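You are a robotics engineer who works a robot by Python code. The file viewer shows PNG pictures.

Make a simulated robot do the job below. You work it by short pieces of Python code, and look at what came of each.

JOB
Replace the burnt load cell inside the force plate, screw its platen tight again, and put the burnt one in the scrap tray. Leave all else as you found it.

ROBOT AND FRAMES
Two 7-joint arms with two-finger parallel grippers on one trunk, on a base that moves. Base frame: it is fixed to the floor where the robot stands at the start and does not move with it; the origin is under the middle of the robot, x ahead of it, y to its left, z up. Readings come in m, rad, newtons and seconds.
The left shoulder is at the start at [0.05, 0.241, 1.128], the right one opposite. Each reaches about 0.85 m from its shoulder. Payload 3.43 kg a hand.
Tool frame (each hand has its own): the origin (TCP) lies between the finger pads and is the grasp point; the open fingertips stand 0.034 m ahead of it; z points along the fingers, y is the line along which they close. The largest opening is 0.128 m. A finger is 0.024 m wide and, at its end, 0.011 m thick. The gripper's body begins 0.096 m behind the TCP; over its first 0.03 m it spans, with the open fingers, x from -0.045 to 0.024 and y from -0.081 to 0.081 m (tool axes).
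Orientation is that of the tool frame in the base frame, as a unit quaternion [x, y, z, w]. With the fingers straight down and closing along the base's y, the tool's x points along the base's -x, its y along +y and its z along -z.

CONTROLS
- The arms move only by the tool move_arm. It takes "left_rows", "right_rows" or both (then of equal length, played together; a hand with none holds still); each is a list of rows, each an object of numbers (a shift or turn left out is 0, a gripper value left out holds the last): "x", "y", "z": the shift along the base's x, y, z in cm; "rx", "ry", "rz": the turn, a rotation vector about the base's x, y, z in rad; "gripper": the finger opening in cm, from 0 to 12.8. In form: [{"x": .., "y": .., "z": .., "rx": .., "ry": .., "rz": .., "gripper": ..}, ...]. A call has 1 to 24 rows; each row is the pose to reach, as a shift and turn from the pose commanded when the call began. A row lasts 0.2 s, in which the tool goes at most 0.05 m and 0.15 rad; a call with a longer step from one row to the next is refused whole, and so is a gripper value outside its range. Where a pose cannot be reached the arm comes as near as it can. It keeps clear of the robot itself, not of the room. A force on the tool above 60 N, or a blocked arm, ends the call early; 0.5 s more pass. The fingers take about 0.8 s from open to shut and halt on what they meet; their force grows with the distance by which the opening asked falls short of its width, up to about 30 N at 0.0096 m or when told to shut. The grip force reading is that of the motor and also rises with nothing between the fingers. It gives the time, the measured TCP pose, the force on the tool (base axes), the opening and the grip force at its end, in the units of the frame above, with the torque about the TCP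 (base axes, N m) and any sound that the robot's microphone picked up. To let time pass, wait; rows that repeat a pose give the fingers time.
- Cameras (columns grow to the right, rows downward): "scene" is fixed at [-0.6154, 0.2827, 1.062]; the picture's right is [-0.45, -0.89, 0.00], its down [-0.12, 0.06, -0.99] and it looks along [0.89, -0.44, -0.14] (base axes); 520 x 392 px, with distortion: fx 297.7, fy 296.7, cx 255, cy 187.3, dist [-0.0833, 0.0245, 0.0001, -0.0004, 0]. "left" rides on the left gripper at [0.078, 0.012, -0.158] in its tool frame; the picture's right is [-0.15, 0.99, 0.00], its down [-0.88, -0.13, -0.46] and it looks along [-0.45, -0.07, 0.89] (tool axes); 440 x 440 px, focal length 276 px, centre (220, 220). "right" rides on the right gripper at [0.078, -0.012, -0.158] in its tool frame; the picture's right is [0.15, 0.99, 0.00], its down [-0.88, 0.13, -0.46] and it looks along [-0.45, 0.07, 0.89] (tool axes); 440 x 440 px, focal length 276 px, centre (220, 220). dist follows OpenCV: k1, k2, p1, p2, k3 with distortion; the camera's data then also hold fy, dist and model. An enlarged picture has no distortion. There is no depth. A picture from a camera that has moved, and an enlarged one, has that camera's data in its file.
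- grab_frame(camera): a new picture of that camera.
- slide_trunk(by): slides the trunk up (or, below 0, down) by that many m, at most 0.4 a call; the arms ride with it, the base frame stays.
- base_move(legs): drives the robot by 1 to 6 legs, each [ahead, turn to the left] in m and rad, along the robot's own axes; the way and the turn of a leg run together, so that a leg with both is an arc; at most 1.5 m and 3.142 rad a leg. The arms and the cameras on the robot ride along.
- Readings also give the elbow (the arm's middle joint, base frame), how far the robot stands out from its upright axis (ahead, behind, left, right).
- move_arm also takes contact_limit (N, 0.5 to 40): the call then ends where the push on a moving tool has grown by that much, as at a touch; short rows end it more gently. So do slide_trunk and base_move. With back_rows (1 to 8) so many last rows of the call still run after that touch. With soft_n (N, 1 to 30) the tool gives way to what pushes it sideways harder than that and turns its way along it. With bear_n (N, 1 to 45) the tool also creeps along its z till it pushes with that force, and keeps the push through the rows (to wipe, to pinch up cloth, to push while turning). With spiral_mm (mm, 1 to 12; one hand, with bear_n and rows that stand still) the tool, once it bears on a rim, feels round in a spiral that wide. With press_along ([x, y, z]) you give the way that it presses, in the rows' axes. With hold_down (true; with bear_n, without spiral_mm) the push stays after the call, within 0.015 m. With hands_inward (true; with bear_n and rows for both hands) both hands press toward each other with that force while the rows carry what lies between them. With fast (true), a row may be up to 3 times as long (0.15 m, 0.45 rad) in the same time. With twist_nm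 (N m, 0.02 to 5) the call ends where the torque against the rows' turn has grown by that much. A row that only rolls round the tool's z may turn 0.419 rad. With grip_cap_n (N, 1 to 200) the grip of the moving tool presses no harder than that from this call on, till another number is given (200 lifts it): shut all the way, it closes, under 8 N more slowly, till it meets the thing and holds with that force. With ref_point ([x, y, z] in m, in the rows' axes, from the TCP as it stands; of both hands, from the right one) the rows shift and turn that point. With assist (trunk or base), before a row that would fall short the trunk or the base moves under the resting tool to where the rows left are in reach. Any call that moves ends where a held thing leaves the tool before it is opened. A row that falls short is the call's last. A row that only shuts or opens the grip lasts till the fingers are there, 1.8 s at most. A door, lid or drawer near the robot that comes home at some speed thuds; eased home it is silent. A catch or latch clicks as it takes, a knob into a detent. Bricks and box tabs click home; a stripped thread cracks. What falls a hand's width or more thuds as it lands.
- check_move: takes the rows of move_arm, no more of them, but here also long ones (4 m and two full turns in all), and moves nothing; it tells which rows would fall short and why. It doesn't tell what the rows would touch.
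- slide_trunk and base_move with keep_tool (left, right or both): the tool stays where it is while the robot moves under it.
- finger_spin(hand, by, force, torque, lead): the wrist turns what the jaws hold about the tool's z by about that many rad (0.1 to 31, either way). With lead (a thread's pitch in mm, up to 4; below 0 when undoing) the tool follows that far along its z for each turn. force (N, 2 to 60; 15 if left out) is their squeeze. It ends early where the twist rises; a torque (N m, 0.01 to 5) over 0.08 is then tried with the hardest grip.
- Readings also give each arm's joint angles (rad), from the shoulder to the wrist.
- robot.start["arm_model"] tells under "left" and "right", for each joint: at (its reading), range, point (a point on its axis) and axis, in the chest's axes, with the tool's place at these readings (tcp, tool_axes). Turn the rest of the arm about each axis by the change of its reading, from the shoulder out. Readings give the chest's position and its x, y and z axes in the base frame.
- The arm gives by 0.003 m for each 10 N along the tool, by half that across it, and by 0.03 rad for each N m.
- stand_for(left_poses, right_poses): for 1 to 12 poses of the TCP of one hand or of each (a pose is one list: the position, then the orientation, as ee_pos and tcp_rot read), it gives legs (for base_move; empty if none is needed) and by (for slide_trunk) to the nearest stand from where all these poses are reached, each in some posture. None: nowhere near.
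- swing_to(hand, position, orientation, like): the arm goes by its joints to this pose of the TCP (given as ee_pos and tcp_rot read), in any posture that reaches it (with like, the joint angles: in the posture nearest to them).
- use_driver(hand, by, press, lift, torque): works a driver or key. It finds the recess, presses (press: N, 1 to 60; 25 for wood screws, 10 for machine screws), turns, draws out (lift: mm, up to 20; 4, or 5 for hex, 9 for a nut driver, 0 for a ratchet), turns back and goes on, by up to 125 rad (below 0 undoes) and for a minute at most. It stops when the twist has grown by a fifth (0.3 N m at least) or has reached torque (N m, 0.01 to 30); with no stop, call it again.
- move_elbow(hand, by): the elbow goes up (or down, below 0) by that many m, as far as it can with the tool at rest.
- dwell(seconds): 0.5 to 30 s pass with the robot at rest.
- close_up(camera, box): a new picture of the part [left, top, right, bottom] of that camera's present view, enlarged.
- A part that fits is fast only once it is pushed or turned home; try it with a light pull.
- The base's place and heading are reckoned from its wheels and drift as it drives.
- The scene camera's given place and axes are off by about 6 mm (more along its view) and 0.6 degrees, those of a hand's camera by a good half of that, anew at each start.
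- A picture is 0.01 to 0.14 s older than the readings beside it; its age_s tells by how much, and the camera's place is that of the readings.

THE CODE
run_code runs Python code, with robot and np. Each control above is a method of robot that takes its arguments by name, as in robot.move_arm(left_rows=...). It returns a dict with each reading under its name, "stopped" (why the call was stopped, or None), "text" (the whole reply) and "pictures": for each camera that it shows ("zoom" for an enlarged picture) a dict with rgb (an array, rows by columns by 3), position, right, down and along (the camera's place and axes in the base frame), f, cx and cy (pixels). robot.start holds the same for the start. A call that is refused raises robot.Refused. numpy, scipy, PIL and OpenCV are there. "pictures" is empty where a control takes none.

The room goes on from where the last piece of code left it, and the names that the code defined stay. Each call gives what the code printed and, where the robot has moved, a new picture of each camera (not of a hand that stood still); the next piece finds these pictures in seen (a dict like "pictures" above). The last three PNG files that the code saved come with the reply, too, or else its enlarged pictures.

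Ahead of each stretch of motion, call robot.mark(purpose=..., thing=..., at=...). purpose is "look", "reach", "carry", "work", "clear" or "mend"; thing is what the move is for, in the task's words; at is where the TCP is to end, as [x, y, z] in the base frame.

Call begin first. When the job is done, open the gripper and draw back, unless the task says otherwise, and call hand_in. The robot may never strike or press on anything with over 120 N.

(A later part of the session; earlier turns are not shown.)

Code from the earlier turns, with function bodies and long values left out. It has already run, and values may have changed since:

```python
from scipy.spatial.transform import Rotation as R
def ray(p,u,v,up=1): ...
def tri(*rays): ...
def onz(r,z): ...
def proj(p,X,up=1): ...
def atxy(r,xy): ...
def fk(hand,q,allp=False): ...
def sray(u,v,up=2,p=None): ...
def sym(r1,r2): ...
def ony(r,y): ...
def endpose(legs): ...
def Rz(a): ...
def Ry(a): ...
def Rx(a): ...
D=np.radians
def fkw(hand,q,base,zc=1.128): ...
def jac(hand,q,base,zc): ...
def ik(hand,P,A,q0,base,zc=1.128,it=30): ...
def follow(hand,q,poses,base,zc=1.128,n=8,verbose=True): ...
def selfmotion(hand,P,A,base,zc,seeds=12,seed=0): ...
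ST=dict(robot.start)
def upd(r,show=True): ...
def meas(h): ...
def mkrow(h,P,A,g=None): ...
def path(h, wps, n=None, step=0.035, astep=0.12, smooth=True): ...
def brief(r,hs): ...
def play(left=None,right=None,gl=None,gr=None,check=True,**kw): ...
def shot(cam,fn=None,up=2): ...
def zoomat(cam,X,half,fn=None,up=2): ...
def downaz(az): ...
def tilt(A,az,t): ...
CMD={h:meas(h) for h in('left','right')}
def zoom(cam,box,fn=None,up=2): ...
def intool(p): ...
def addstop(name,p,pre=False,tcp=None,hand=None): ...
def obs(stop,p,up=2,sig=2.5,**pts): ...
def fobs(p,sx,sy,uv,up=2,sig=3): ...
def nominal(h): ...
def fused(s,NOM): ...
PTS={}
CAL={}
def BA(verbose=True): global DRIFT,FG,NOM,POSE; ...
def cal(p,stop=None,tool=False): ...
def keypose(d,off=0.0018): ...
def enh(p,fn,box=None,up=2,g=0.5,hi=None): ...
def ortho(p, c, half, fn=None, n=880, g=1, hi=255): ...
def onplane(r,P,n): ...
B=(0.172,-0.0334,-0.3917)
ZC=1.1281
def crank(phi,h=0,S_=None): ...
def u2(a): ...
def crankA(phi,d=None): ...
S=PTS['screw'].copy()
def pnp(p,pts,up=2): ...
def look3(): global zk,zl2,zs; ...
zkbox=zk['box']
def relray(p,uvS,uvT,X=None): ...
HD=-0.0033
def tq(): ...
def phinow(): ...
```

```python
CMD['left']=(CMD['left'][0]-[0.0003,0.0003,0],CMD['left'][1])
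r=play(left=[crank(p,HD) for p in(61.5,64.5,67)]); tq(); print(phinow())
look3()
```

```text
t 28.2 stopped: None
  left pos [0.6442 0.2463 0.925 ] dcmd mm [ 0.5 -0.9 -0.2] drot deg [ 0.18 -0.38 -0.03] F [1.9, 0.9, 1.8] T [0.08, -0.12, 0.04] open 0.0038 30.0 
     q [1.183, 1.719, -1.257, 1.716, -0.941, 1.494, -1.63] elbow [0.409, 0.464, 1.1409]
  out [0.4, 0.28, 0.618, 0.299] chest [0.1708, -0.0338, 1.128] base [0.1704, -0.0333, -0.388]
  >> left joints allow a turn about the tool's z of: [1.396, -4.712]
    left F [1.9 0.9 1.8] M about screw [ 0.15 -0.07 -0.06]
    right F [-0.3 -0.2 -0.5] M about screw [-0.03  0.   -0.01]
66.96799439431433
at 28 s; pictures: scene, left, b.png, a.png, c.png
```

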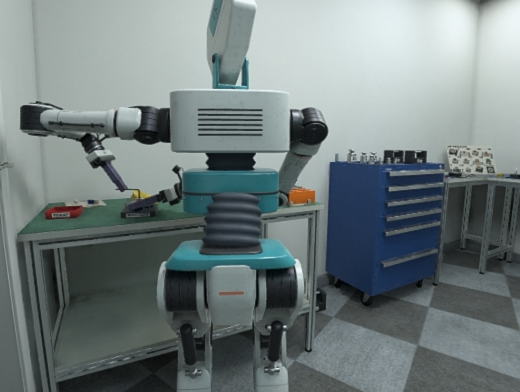

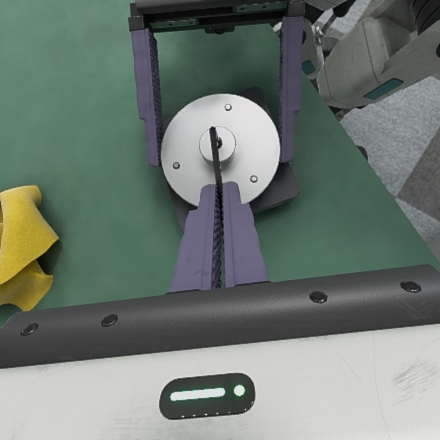

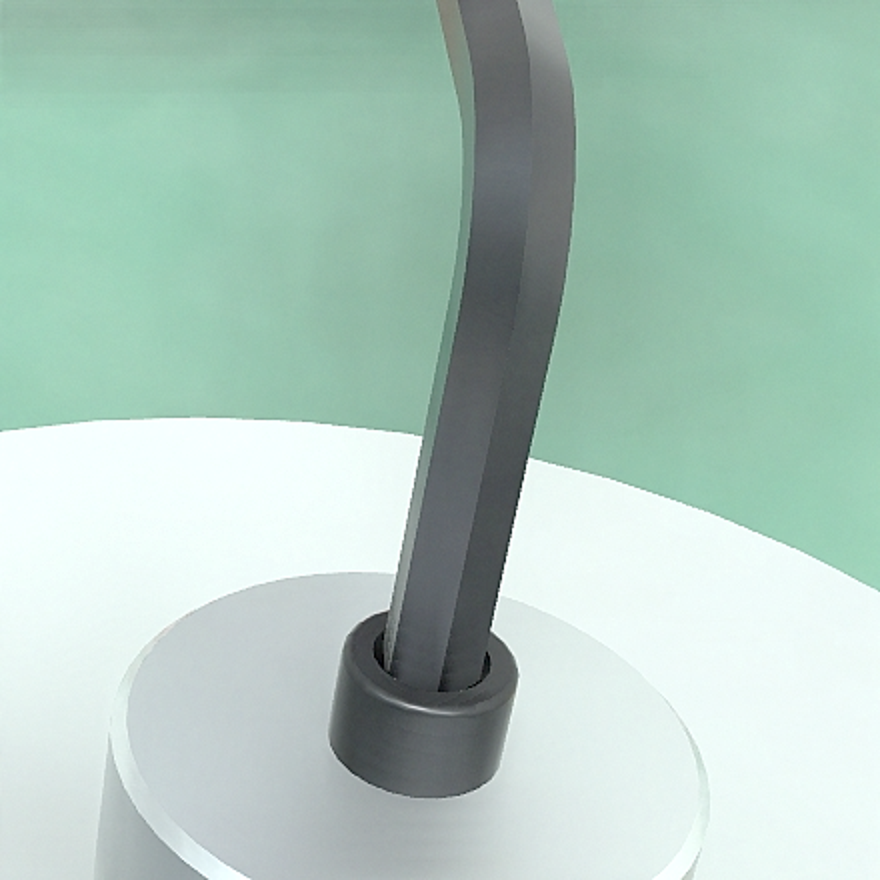

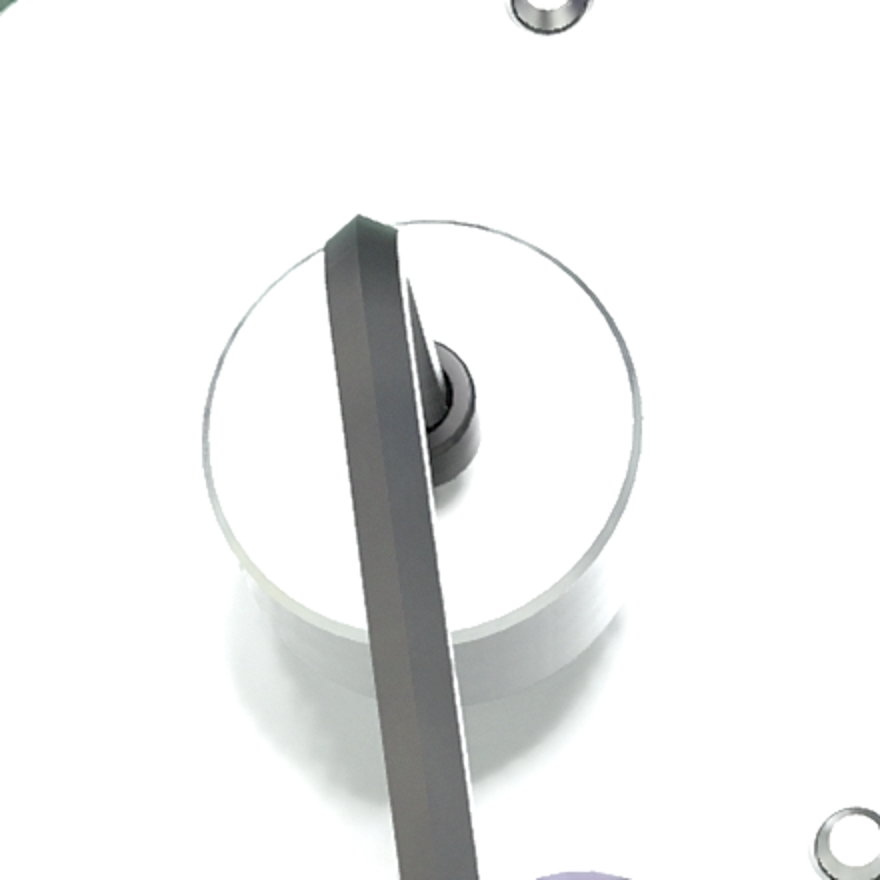

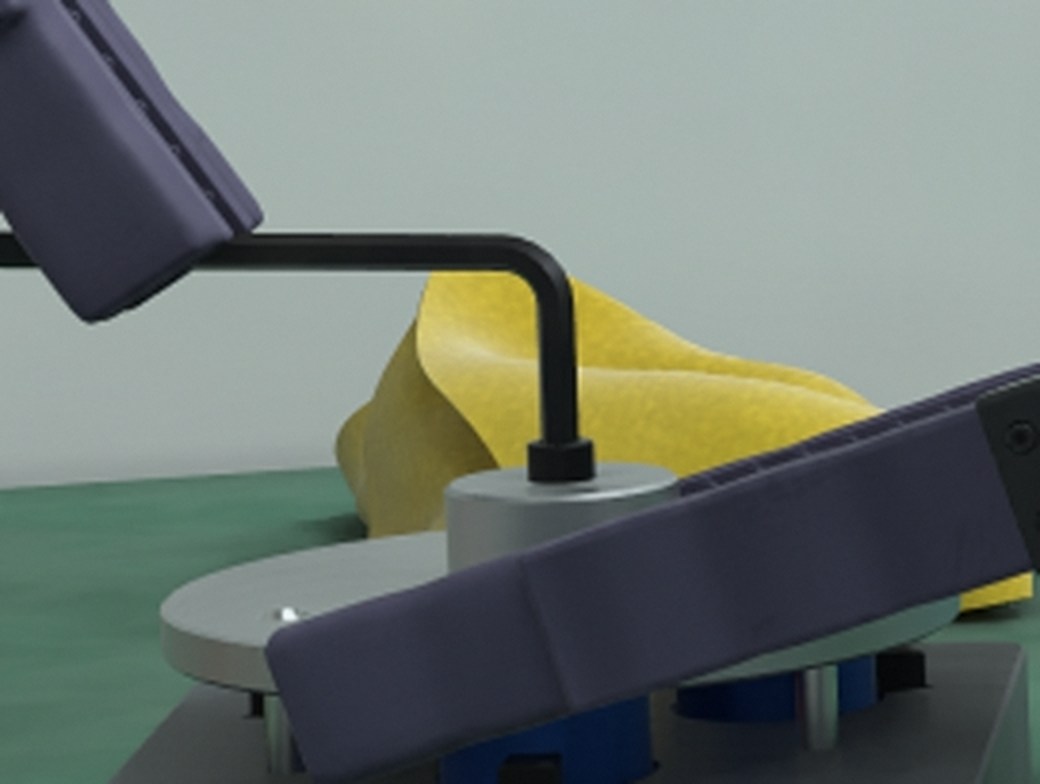

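```python
def headshot(n=6):
    ims=[zoom('right',[216,167,240,191]) for _ in range(n)]; p=ims[0]; p['rgb']=np.mean([i['rgb'] for i in ims],0).astype(np.float32); return p
def headshotL(n=6):
    ims=[zoom('left',[205,130,229,154]) for _ in range(n)]; p=ims[0]; p['rgb']=np.mean([i['rgb'] for i in ims],0).astype(np.float32); return p
h1=headshot(); g1=headshotL()
r=play(left=[crank(p,HD) for p in(70,73.5,77,80)],twist_nm=0.25); tq(); print(phinow())
h2=headshot(); g2=headshotL()
enh(dict(rgb=np.hstack([h1['rgb'],h2['rgb']])),'a.png',up=1,hi=100,g=0.8)
enh(dict(rgb=np.hstack([g1['rgb'],g2['rgb']])),'b.png',up=1,hi=100,g=0.8);
```

```text
t 29.6 stopped: None
  left pos [0.6269 0.2514 0.9255] dcmd mm [-0.5 -0.5  0.3] drot deg [ 0.03  0.26 -0.29] F [1.2, 1.6, -0.5] T [0.08, -0.06, 0.01] open 0.0038 29.5 
     q [1.166, 1.869, -1.293, 1.852, -0.899, 1.33, -1.484] elbow [0.3664, 0.4761, 1.1581]
  out [0.4, 0.28, 0.617, 0.299] chest [0.1712, -0.0339, 1.128] base [0.1704, -0.0333, -0.39]
  >> left joints allow a turn about the tool's z of: [1.571, -5.585]
    left F [ 1.2  1.6 -0.5] M about screw [-0.04  0.01 -0.06]
    right F [ 0.6 -0.2  0.6] M about screw [-0.03 -0.04 -0.01]
79.71090002147082
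at 30 s; pictures: scene, left, a.png, b.png
```

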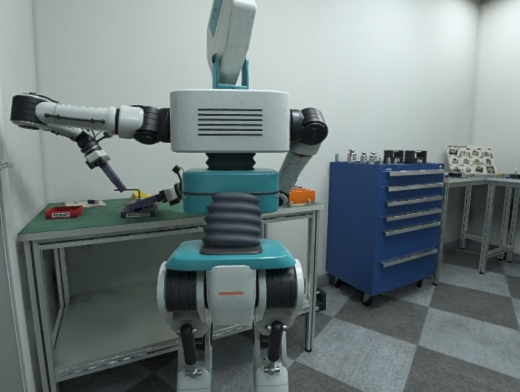

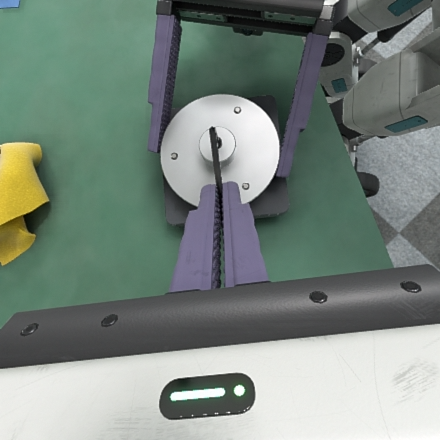

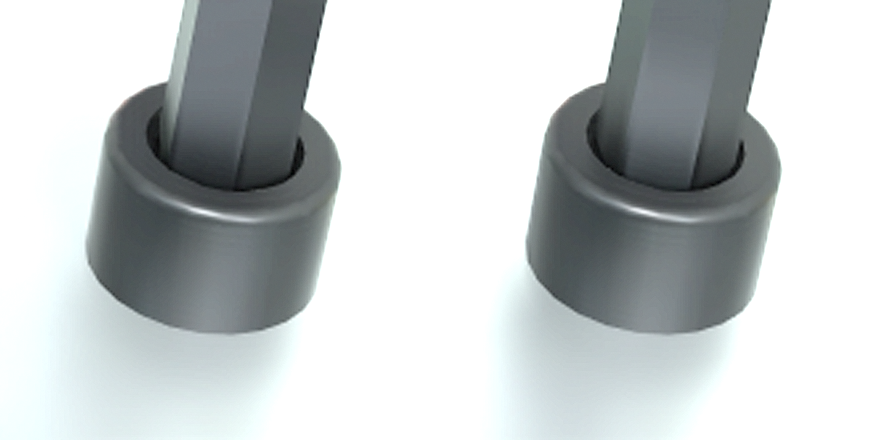

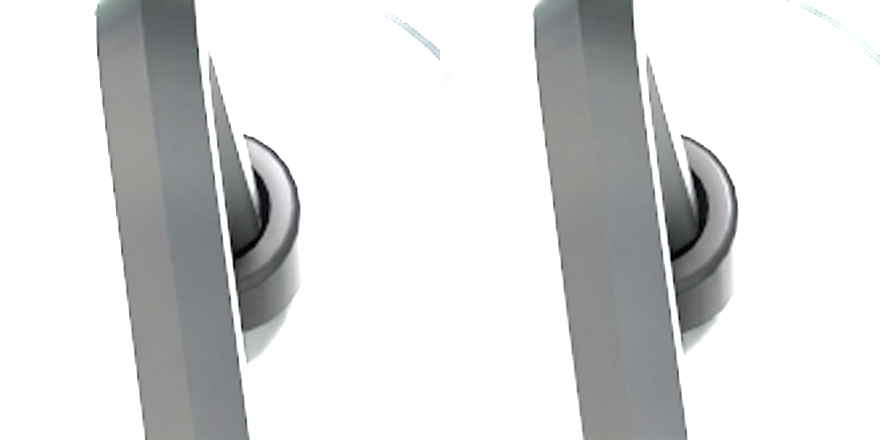

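```python
from scipy.ndimage import map_coordinates
def outline(p,angs):
    g=p['rgb'].astype(float).mean(2); out=[]
    c=cal(p); o,d=ray(c,226,150); c['position']=S-d*((S-o)@d)
    rs=np.linspace(0.004,0.0062,111)
    for a in angs:
        uv=np.array([proj(c,S+[0,0,-0.0058]+r_*u2(a)) for r_ in rs])-0.5
        v=map_coordinates(g,[uv[:,1],uv[:,0]],order=1); th=(v[:15].mean()+v[-15:].mean())/2
        i=np.argmax(v>th); out.append(rs[i-1]+(th-v[i-1])/(v[i]-v[i-1])*(rs[1]-rs[0]))
    return np.array(out)
angs=np.arange(170,305,1.0)
for p in(h1,h2):
    o=outline(p,angs); o-=np.polyval(np.polyfit(angs,o,4),angs)
    for n in(16,18,20,24,28,32,36):
        z=(o*np.exp(1j*D(angs)*n)).mean()*2; print(n,round(abs(z)*1e6,1),round(np.degrees(np.angle(z))/n%(360/n),1),end=' | ')
    print()
```

```text
16 3.4 16.2 | 18 1.6 18.7 | 20 1.9 2.7 | 24 12.0 14.5 | 28 1.4 11.1 | 32 2.7 7.6 | 36 2.0 4.3 | 
16 1.7 13.8 | 18 1.2 7.3 | 20 1.1 0.7 | 24 15.3 12.7 | 28 3.3 10.6 | 32 2.9 5.9 | 36 1.5 4.5 |
at 30 s; pictures: none, as the robot has not moved
```

```python
r=play(left=[crank(p,HD+0.0002) for p in(83,87,91,95,99,103,106)],contact_limit=7); tq(); print(phinow())
if not r['stopped']:
    robot.mark(purpose='carry',thing='hex key to the stand on its board',at=[0.82,0.34,0.87])
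    r=play(left=[crank(104,-0.001),crank(103,0.004),crank(103,0.014)])
look3()
zk2_=headshot(); c=cal(zk2_); o,d=ray(c,226,150); c['position']=S-d*((S-o)@d); ortho(c,S,0.007,'c.png',hi=110,g=0.8);
```

```text
t 31.5 stopped: None
  left pos [0.5936 0.2498 0.9267] dcmd mm [-0.1 -0.2  1.3] drot deg [-0.    0.08 -0.18] F [0.9, 2.6, 0.2] T [0.1, -0.01, 0.05] open 0.0038 30.1 
     q [1.161, 2.164, -1.379, 2.171, -0.937, 0.981, -1.117] elbow [0.2813, 0.4737, 1.1991]
  out [0.4, 0.28, 0.577, 0.299] chest [0.171, -0.0339, 1.1283] base [0.1704, -0.0333, -0.388]
  >> left joints allow a turn about the tool's z of: [2.094, -5.236]
    left F [0.9 2.6 0.2] M about screw [-0.03  0.04 -0.07]
    right F [ 1.1 -1.1  0.6] M about screw [-0.    0.02  0.01]
-254.17971369248903
t 32.5 stopped: None
  left pos [0.5973 0.2503 0.9433] dcmd mm [-0.2 -0.7  0.8] drot deg [-0.15  0.37  0.16] F [-0.7, 0.3, 0.1] T [0.03, 0.03, -0.02] open 0.0038 30.2 
     q [1.166, 2.138, -1.314, 2.133, -0.906, 1.066, -1.129] elbow [0.2891, 0.4721, 1.1927]
  out [0.4, 0.28, 0.582, 0.299] chest [0.171, -0.034, 1.1283] base [0.1704, -0.0333, -0.388]
  >> left joints allow a turn about the tool's z of: [1.92, -5.236]
at 33 s; pictures: scene, left, b.png, a.png, c.png
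```

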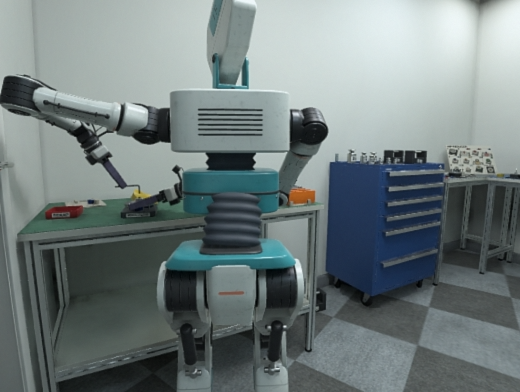

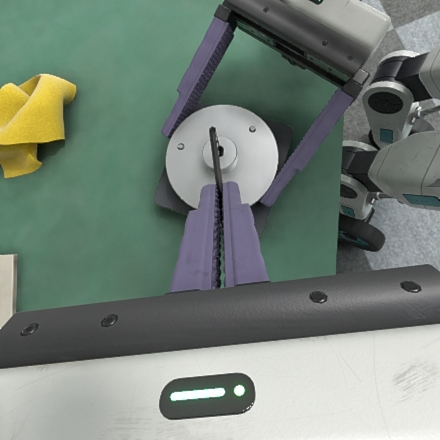

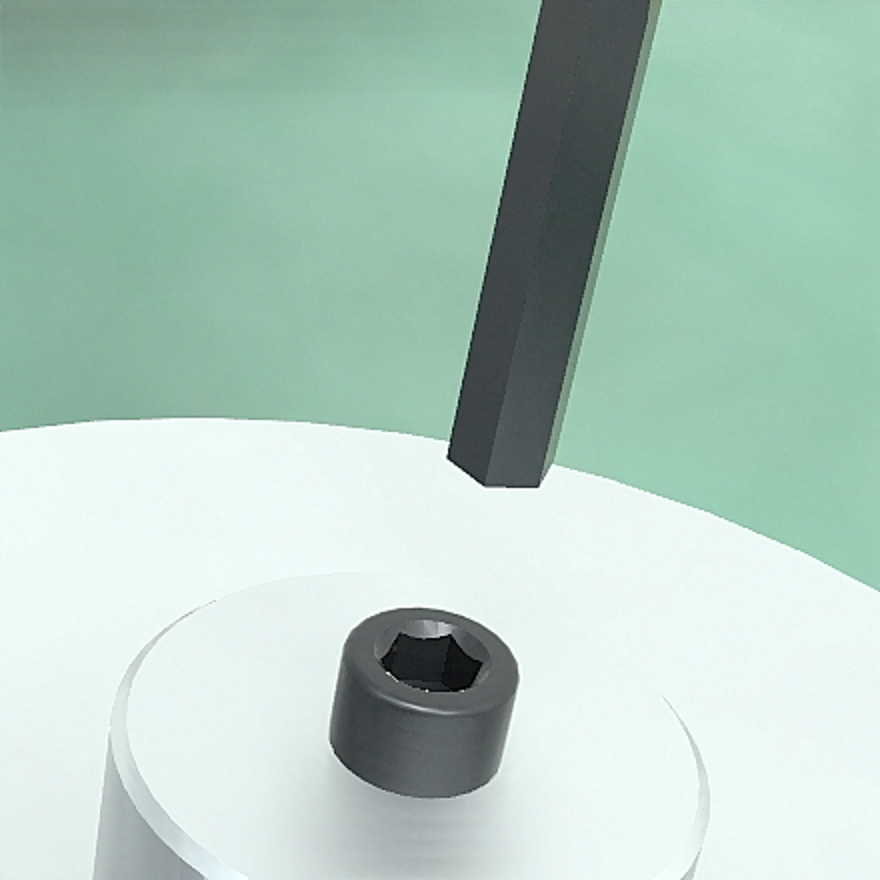

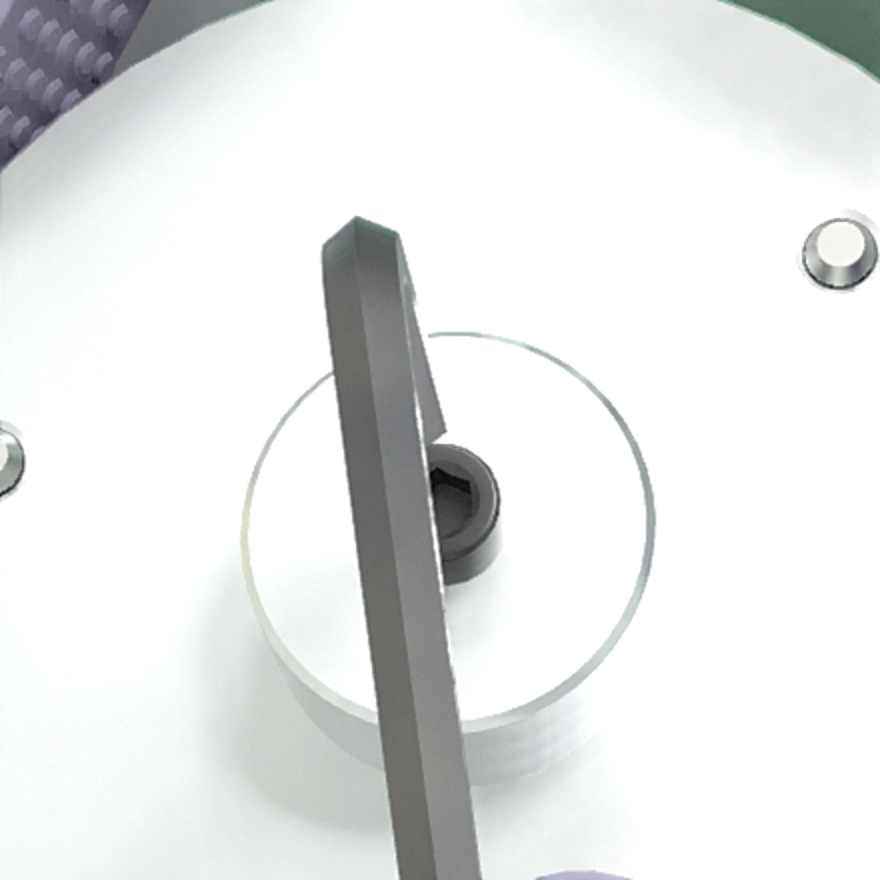

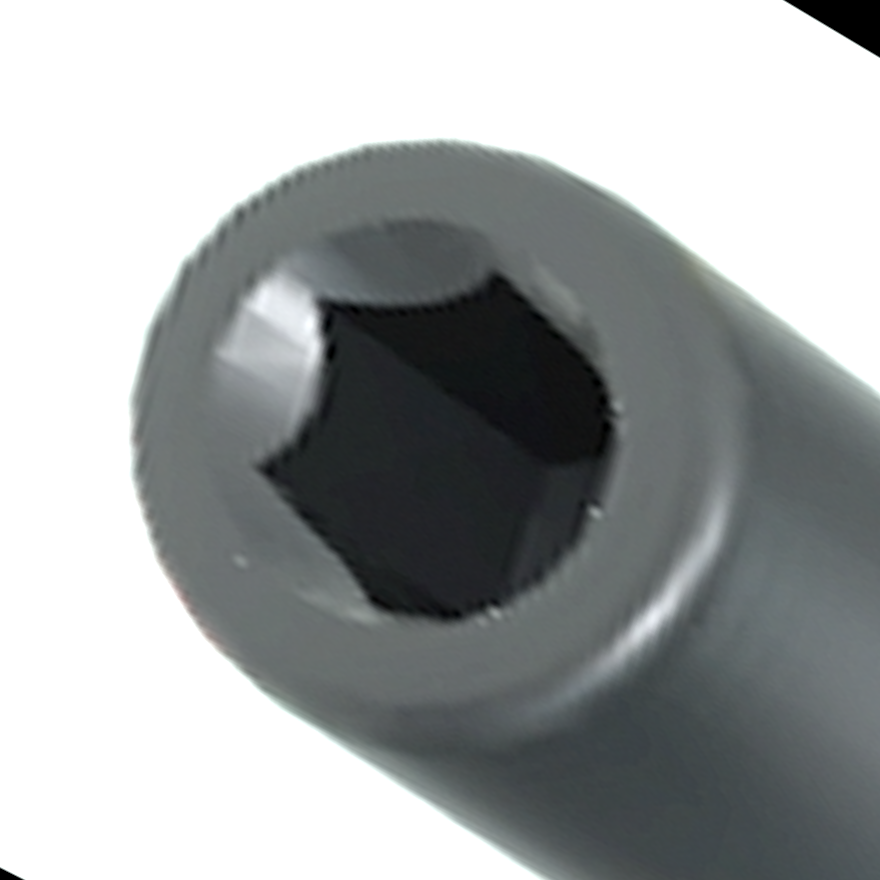

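```python
STAND=PTS['stand'].copy(); TIP=np.array([0.0304,0.0003,0.0896]); ROLL=0.5
wp=[crank(120,0.03,S+(STAND-S)*[0.2,0.2,0]),crank(178,0.045,STAND+[-0.02,-0.01,0]),crank(185,0.008,STAND)]
q=follow('left',ST['left_joint angles'],[('w',*w) for w in wp],B,ZC)
r=play(left=path('left',wp))
zl2=zoom('left',[170,100,270,200],'a.png')
zk=zoomat('right',STAND+[0,0,0.008],37,'b.png')
zs=zoom('scene',[72,185,112,215],'c.png')
```

```text
w q [ 1.12  2.17 -1.25  2.11 -0.94  0.97 -0.88] elbow [0.281 0.47  1.203] maxy 0.473 err 0.0001 0.0001
w q [ 0.6   1.84 -0.8   1.87 -1.76  0.84  0.63] elbow [0.401 0.461 1.191] maxy 0.47 err 0.0001 0.0001
w q [ 0.56  1.69 -0.78  1.8  -1.95  0.9   0.82] elbow [0.428 0.457 1.156] maxy 0.46 err 0.0001 0.0
t 35.8 stopped: None
  left pos [0.8196 0.336  0.893 ] dcmd mm [ 0.5 -0.6 -0. ] drot deg [ 0.01 -0.17  0.06] F [0.6, 0.2, 0.3] T [0.03, 0.04, -0.02] open 0.0038 30.2 
     q [0.599, 1.684, -0.803, 1.799, -1.958, 0.909, 0.819] elbow [0.4275, 0.4571, 1.1535]
  out [0.489, 0.28, 0.63, 0.299] chest [0.1709, -0.034, 1.1275] base [0.1704, -0.0333, -0.388]
  >> left joints allow a turn about the tool's z of: [3.84, -2.094]
at 36 s; pictures: scene, left, a.png, b.png, c.png
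```

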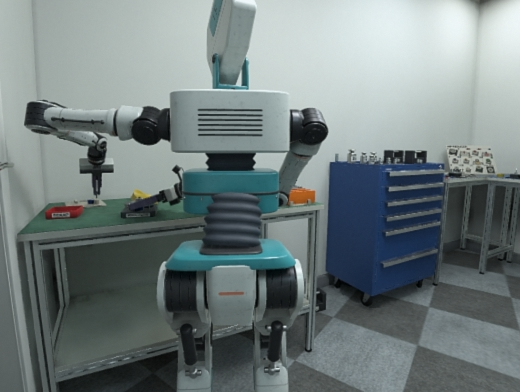

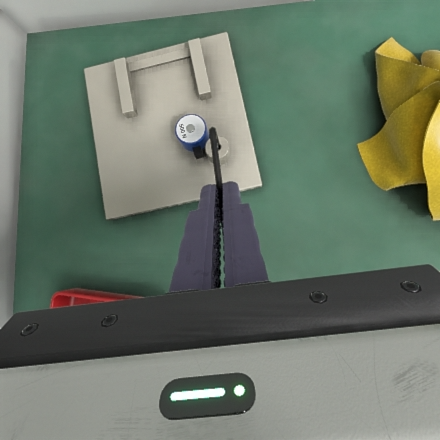

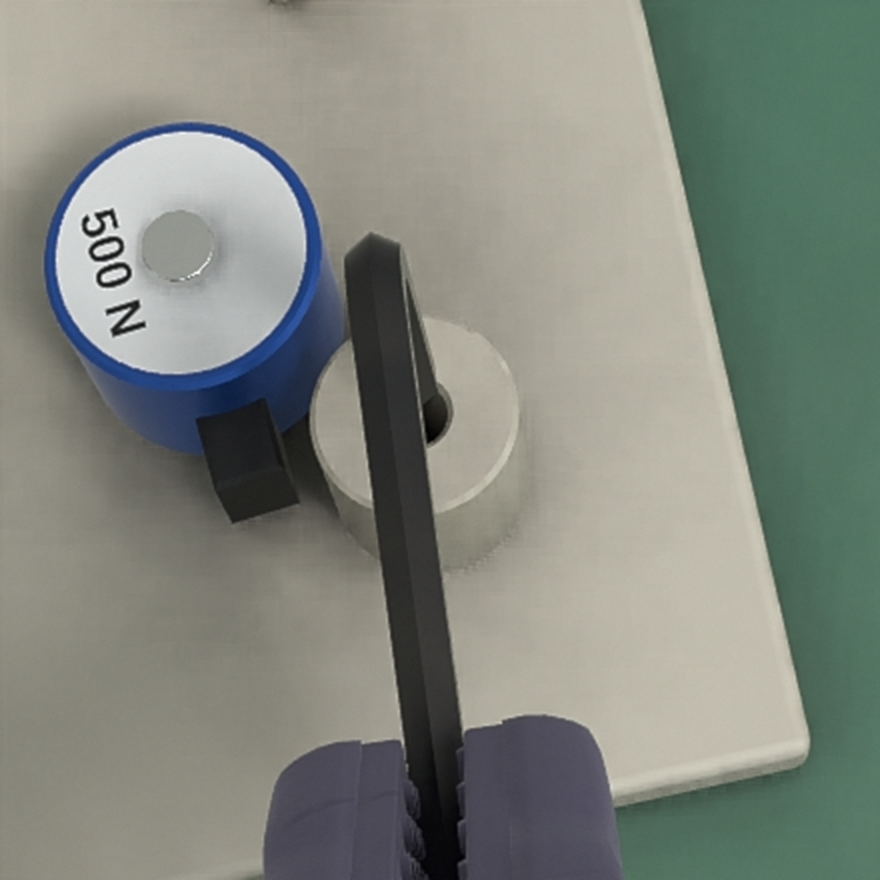

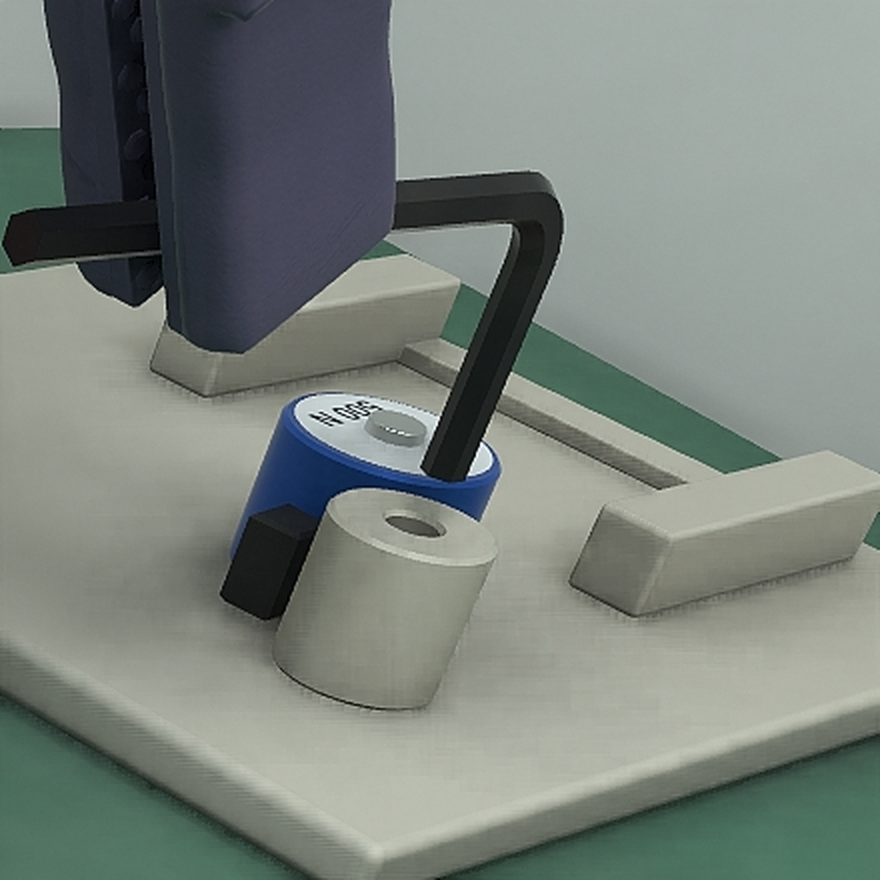

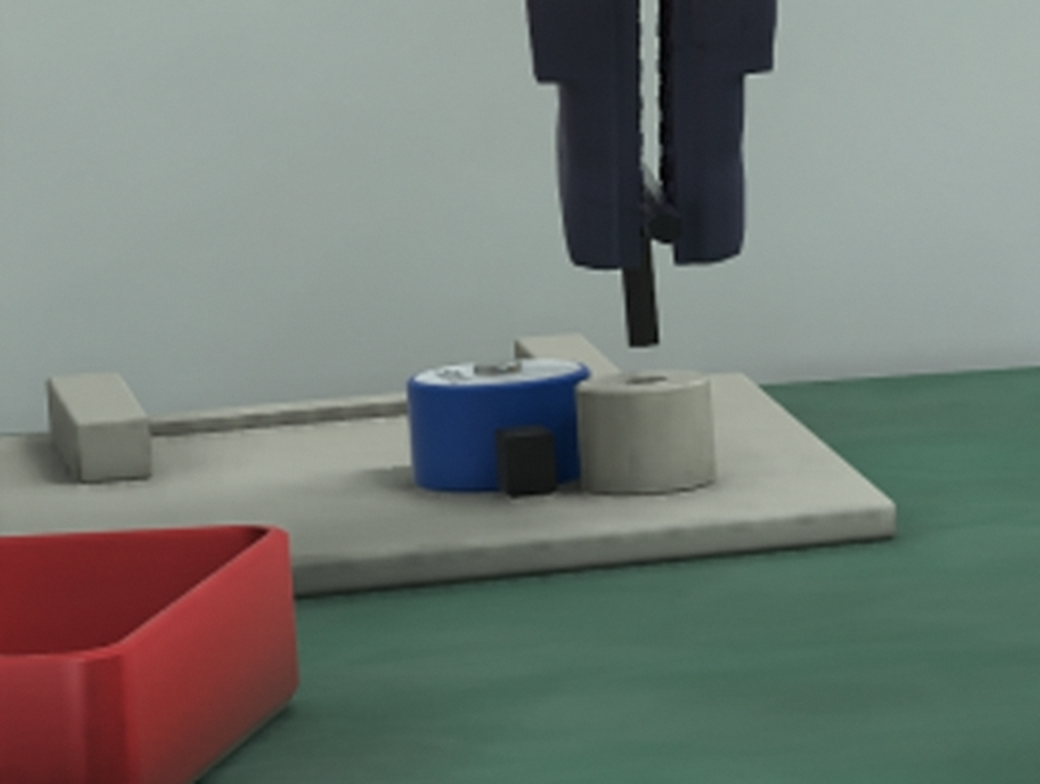

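```python
addstop('ls',zl2); obs('ls',zl2,button=(177,244)); obs('ls',zl2,stand=(415,414),sig=3)
zsp=zl2
BA(False); STAND=PTS['stand'].copy(); print(PTS['button'],STAND,PTS['screw'])
P,A=POSE['ls']; tl=P+A@TIP; ol=P+A@CAL['left'][0]; print('left',(tl-STAND)*1e3,(P-CMD['left'][0])*1e3)
tip,e=tri(relray(zk,(415,523),(445,471),STAND),(ol,(tl-ol)/np.linalg.norm(tl-ol))); print((tip-STAND)*1e3,e)
assert np.linalg.norm(tip-tl)<0.002
CMD['left']=(tip-CMD['left'][1]@TIP,CMD['left'][1])
r=play(left=[crank(185,h,STAND) for h in(0.005,0.002,0.0,-0.002,-0.005,-0.008,-0.011,-0.0135,-0.0155,-0.017,-0.018,-0.019,-0.0198)],contact_limit=3)
print((meas('left')[0]+meas('left')[1]@TIP-STAND)*1e3)
zl2=zoom('left',[170,100,270,200],'a.png')
zk=zoom('right',zk['box'],'b.png')
```

```text
[0.9133 0.3677 0.8289] [0.8937 0.3433 0.8273] [0.6148 0.1779 0.8708]
left [ 0.4896 -0.1518  7.8755] [ 0.2903 -0.2697 -0.3459]
[ 1.1304 -0.1417  6.5943] [0.0001, 0.0001]
t 38.6 stopped: None
  left pos [0.8197 0.336  0.8669] dcmd mm [ 0.6 -0.6  1.6] drot deg [-0.06 -0.17 -0.08] F [0.1, 0.2, 0.2] T [0.03, 0.01, 0.0] open 0.0038 29.7 
     q [0.565, 1.667, -0.843, 1.789, -2.009, 0.85, 0.859] elbow [0.4337, 0.4552, 1.1515]
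  out [0.487, 0.28, 0.63, 0.299] chest [0.171, -0.034, 1.1275] base [0.1704, -0.0333, -0.388]
  >> left joints allow a turn about the tool's z of: [3.84, -2.094]
[  0.7945  -0.7212 -17.9407]
at 39 s; pictures: scene, left, a.png, b.png
```

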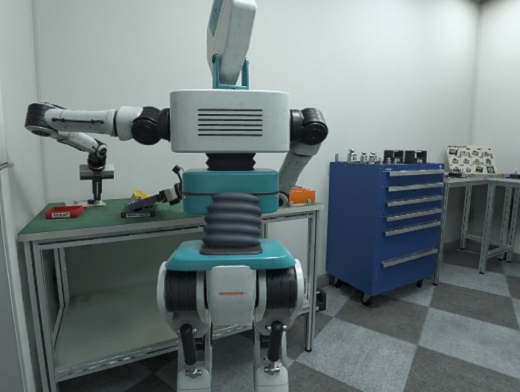

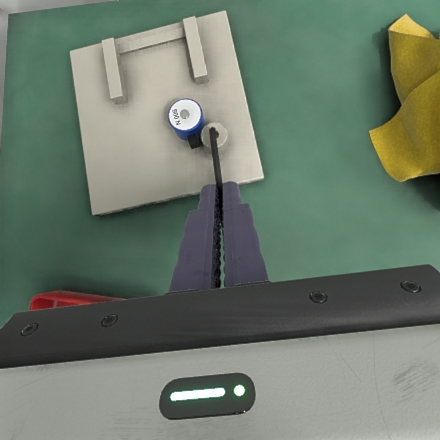

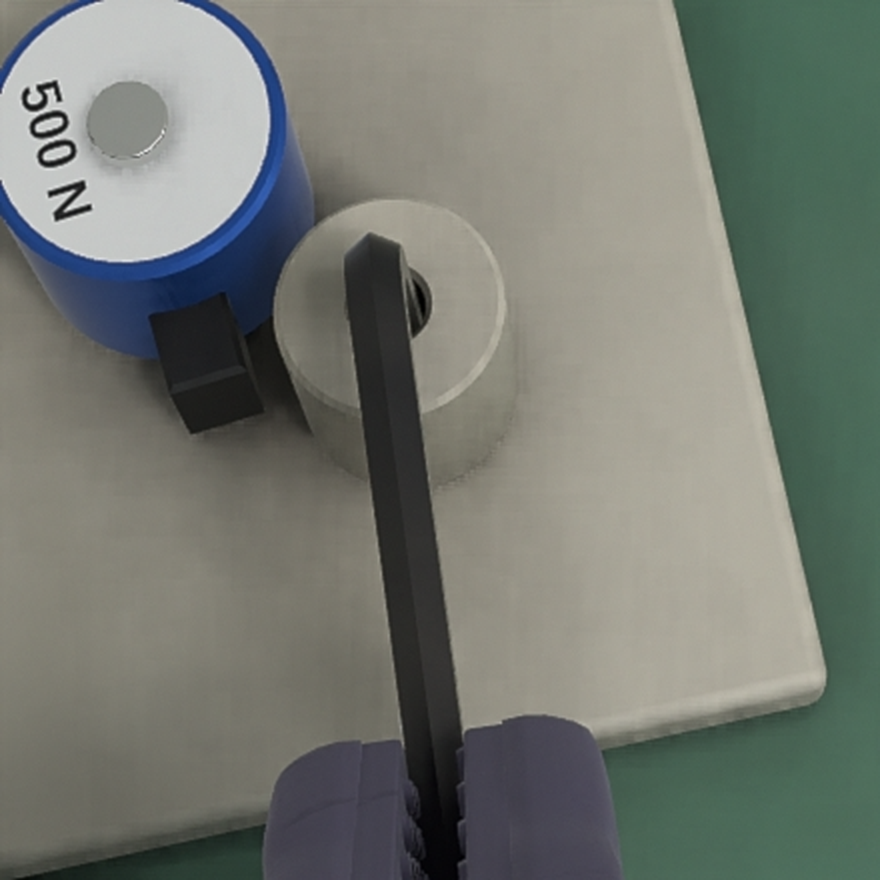

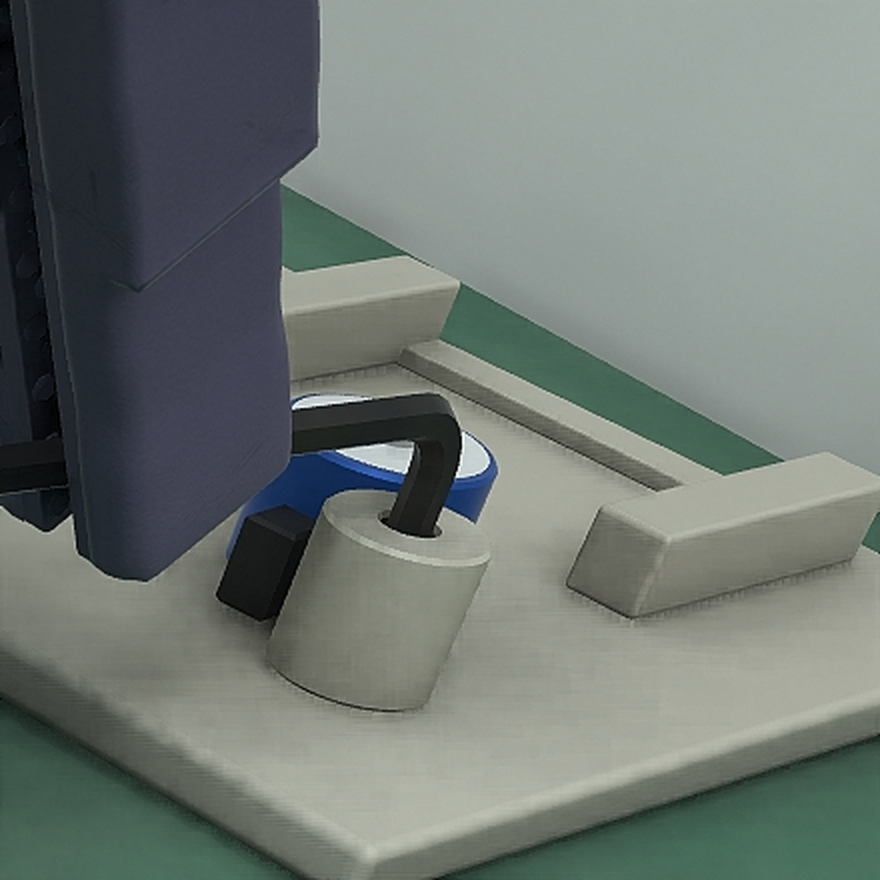

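```python
PPARK=CMD['left']
robot.mark(purpose='clear',thing='hex key',at=[float(v) for v in PPARK[0]+[-0.02,0,0.05]])
r=play(left=[CMD['left']],gl=2.0)
zl2=zoom('left',[160,100,290,230],'a.png')
zk=zoomat('right',STAND+[-0.03,0,0.008],45,'b.png')
```

```text
t 39.3 stopped: None
  left pos [0.8197 0.336  0.8669] dcmd mm [ 0.6 -0.6  1.6] drot deg [-0.06 -0.17 -0.08] F [-0.2, 0.0, 0.3] T [0.0, -0.02, 0.0] open 0.0197 0.0 
     q [0.565, 1.667, -0.843, 1.789, -2.009, 0.85, 0.859] elbow [0.4337, 0.4552, 1.1515]
  out [0.491, 0.28, 0.63, 0.299] chest [0.171, -0.034, 1.1275] base [0.1704, -0.0333, -0.388]
  >> left_mean force: [0.11, -0.01, 0.05]
  >> right_mean force: [-0.41, 0.09, 0.64]
  >> left joints allow a turn about the tool's z of: [3.84, -2.094]
at 39 s; pictures: scene, left, a.png, b.png
```

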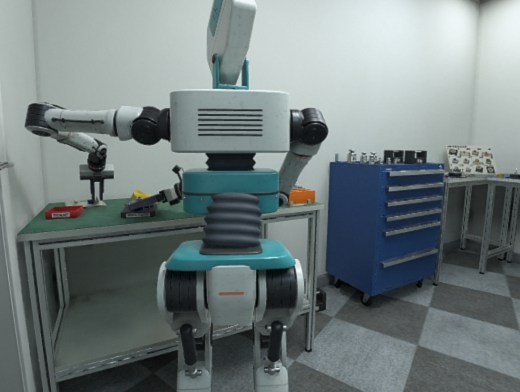

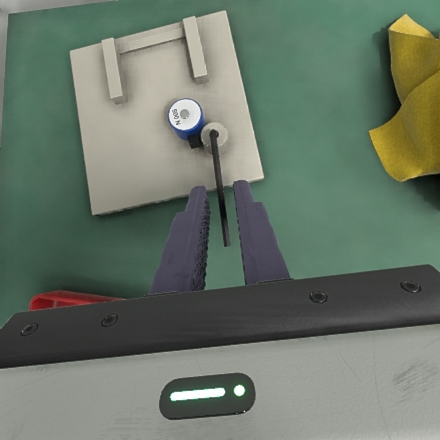

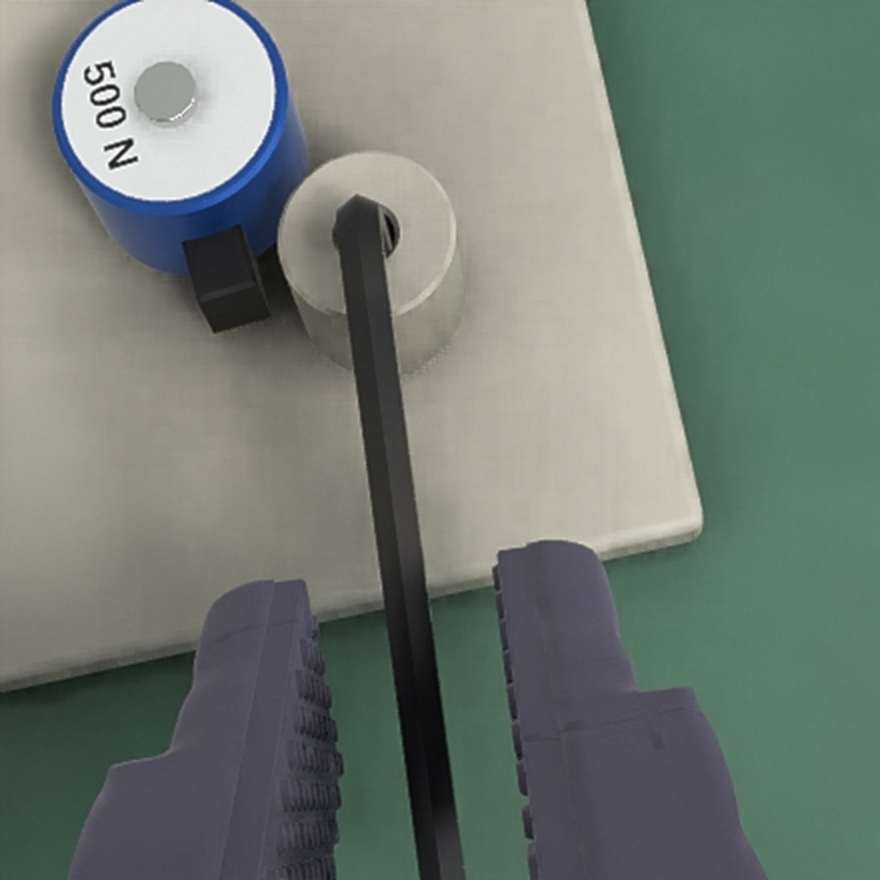

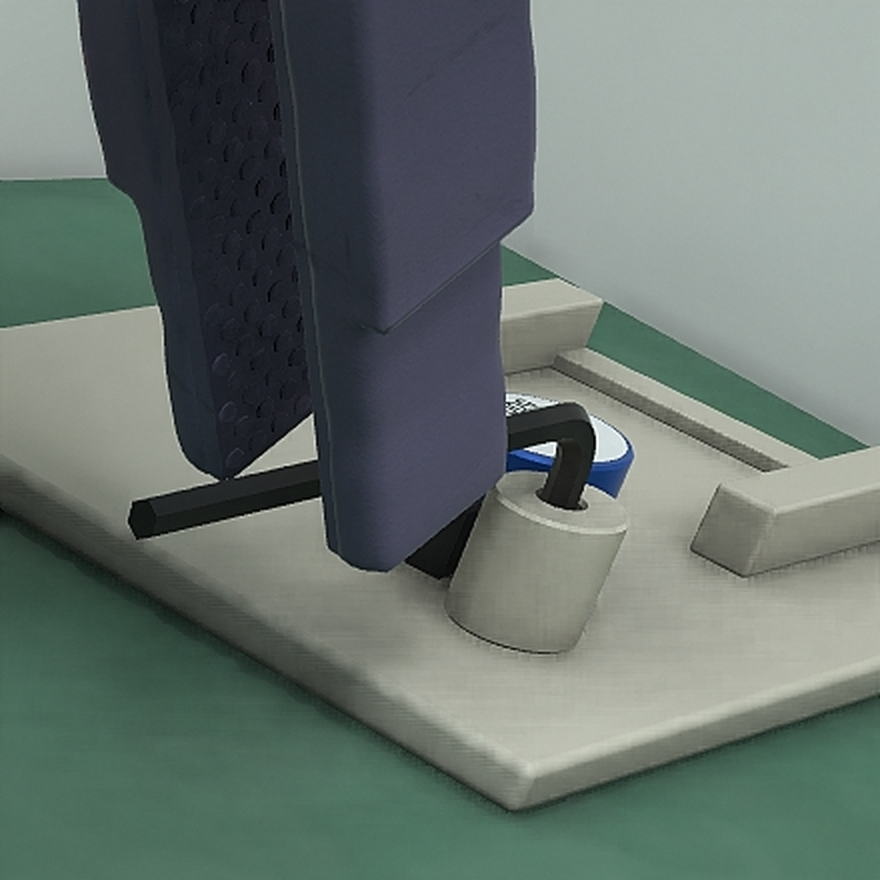

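```python
zpark=zl2; zparkR=zk
AS=downaz(-25)
wp=[(PPARK[0]+[-0.015,-0.002,0.04],PPARK[1]),(S+[0.04,0.03,0.085],R.from_matrix([AS]*5+[PPARK[1]]).mean().as_matrix()),(S+[0,0,0.055],AS),(S+[0,0,0.038],AS)]
q=follow('left',ST['left_joint angles'],[('w',*w) for w in wp],B,ZC)
robot.mark(purpose='reach',thing='platen screw',at=[float(v) for v in S+[0,0,0.029]])
r=play(left=path('left',wp))
zl2=zoom('left',[150,110,300,260],'a.png')
zk=zoom('right',zkbox,'b.png')
zs=zoom('scene',[118,180,158,210],'c.png')
```

```text
w q [ 0.6   1.75 -0.81  1.87 -1.93  0.9   0.85] elbow [0.416 0.459 1.171] maxy 0.459 err 0.0001 0.0001
w q [ 0.7   1.51 -0.45  2.13 -1.55  1.75  0.62] elbow [0.458 0.444 1.118] maxy 0.46 err 0.0 0.0
w q [ 0.68  1.42 -0.49  2.22 -1.55  1.79  0.69] elbow [0.472 0.434 1.096] maxy 0.443 err 0.0001 0.0001
w q [ 0.63  1.44 -0.52  2.23 -1.58  1.73  0.69] elbow [0.468 0.436 1.097] maxy 0.436 err 0.0 0.0
t 41.9 stopped: None
  left pos [0.6134 0.1793 0.9086] dcmd mm [-1.4  1.4 -0.2] drot deg [-0.22  0.05  0.04] F [0.5, 0.3, -0.1] T [0.01, 0.0, 0.01] open 0.0197 0.0 
     q [0.67, 1.459, -0.565, 2.229, -1.571, 1.707, 0.679] elbow [0.4655, 0.4355, 1.1024]
  out [0.428, 0.28, 0.614, 0.299] chest [0.171, -0.034, 1.1284] base [0.1704, -0.0333, -0.388]
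  >> left joints allow a turn about the tool's z of: [3.665, -2.269]
at 42 s; pictures: scene, left, a.png, b.png, c.png
```

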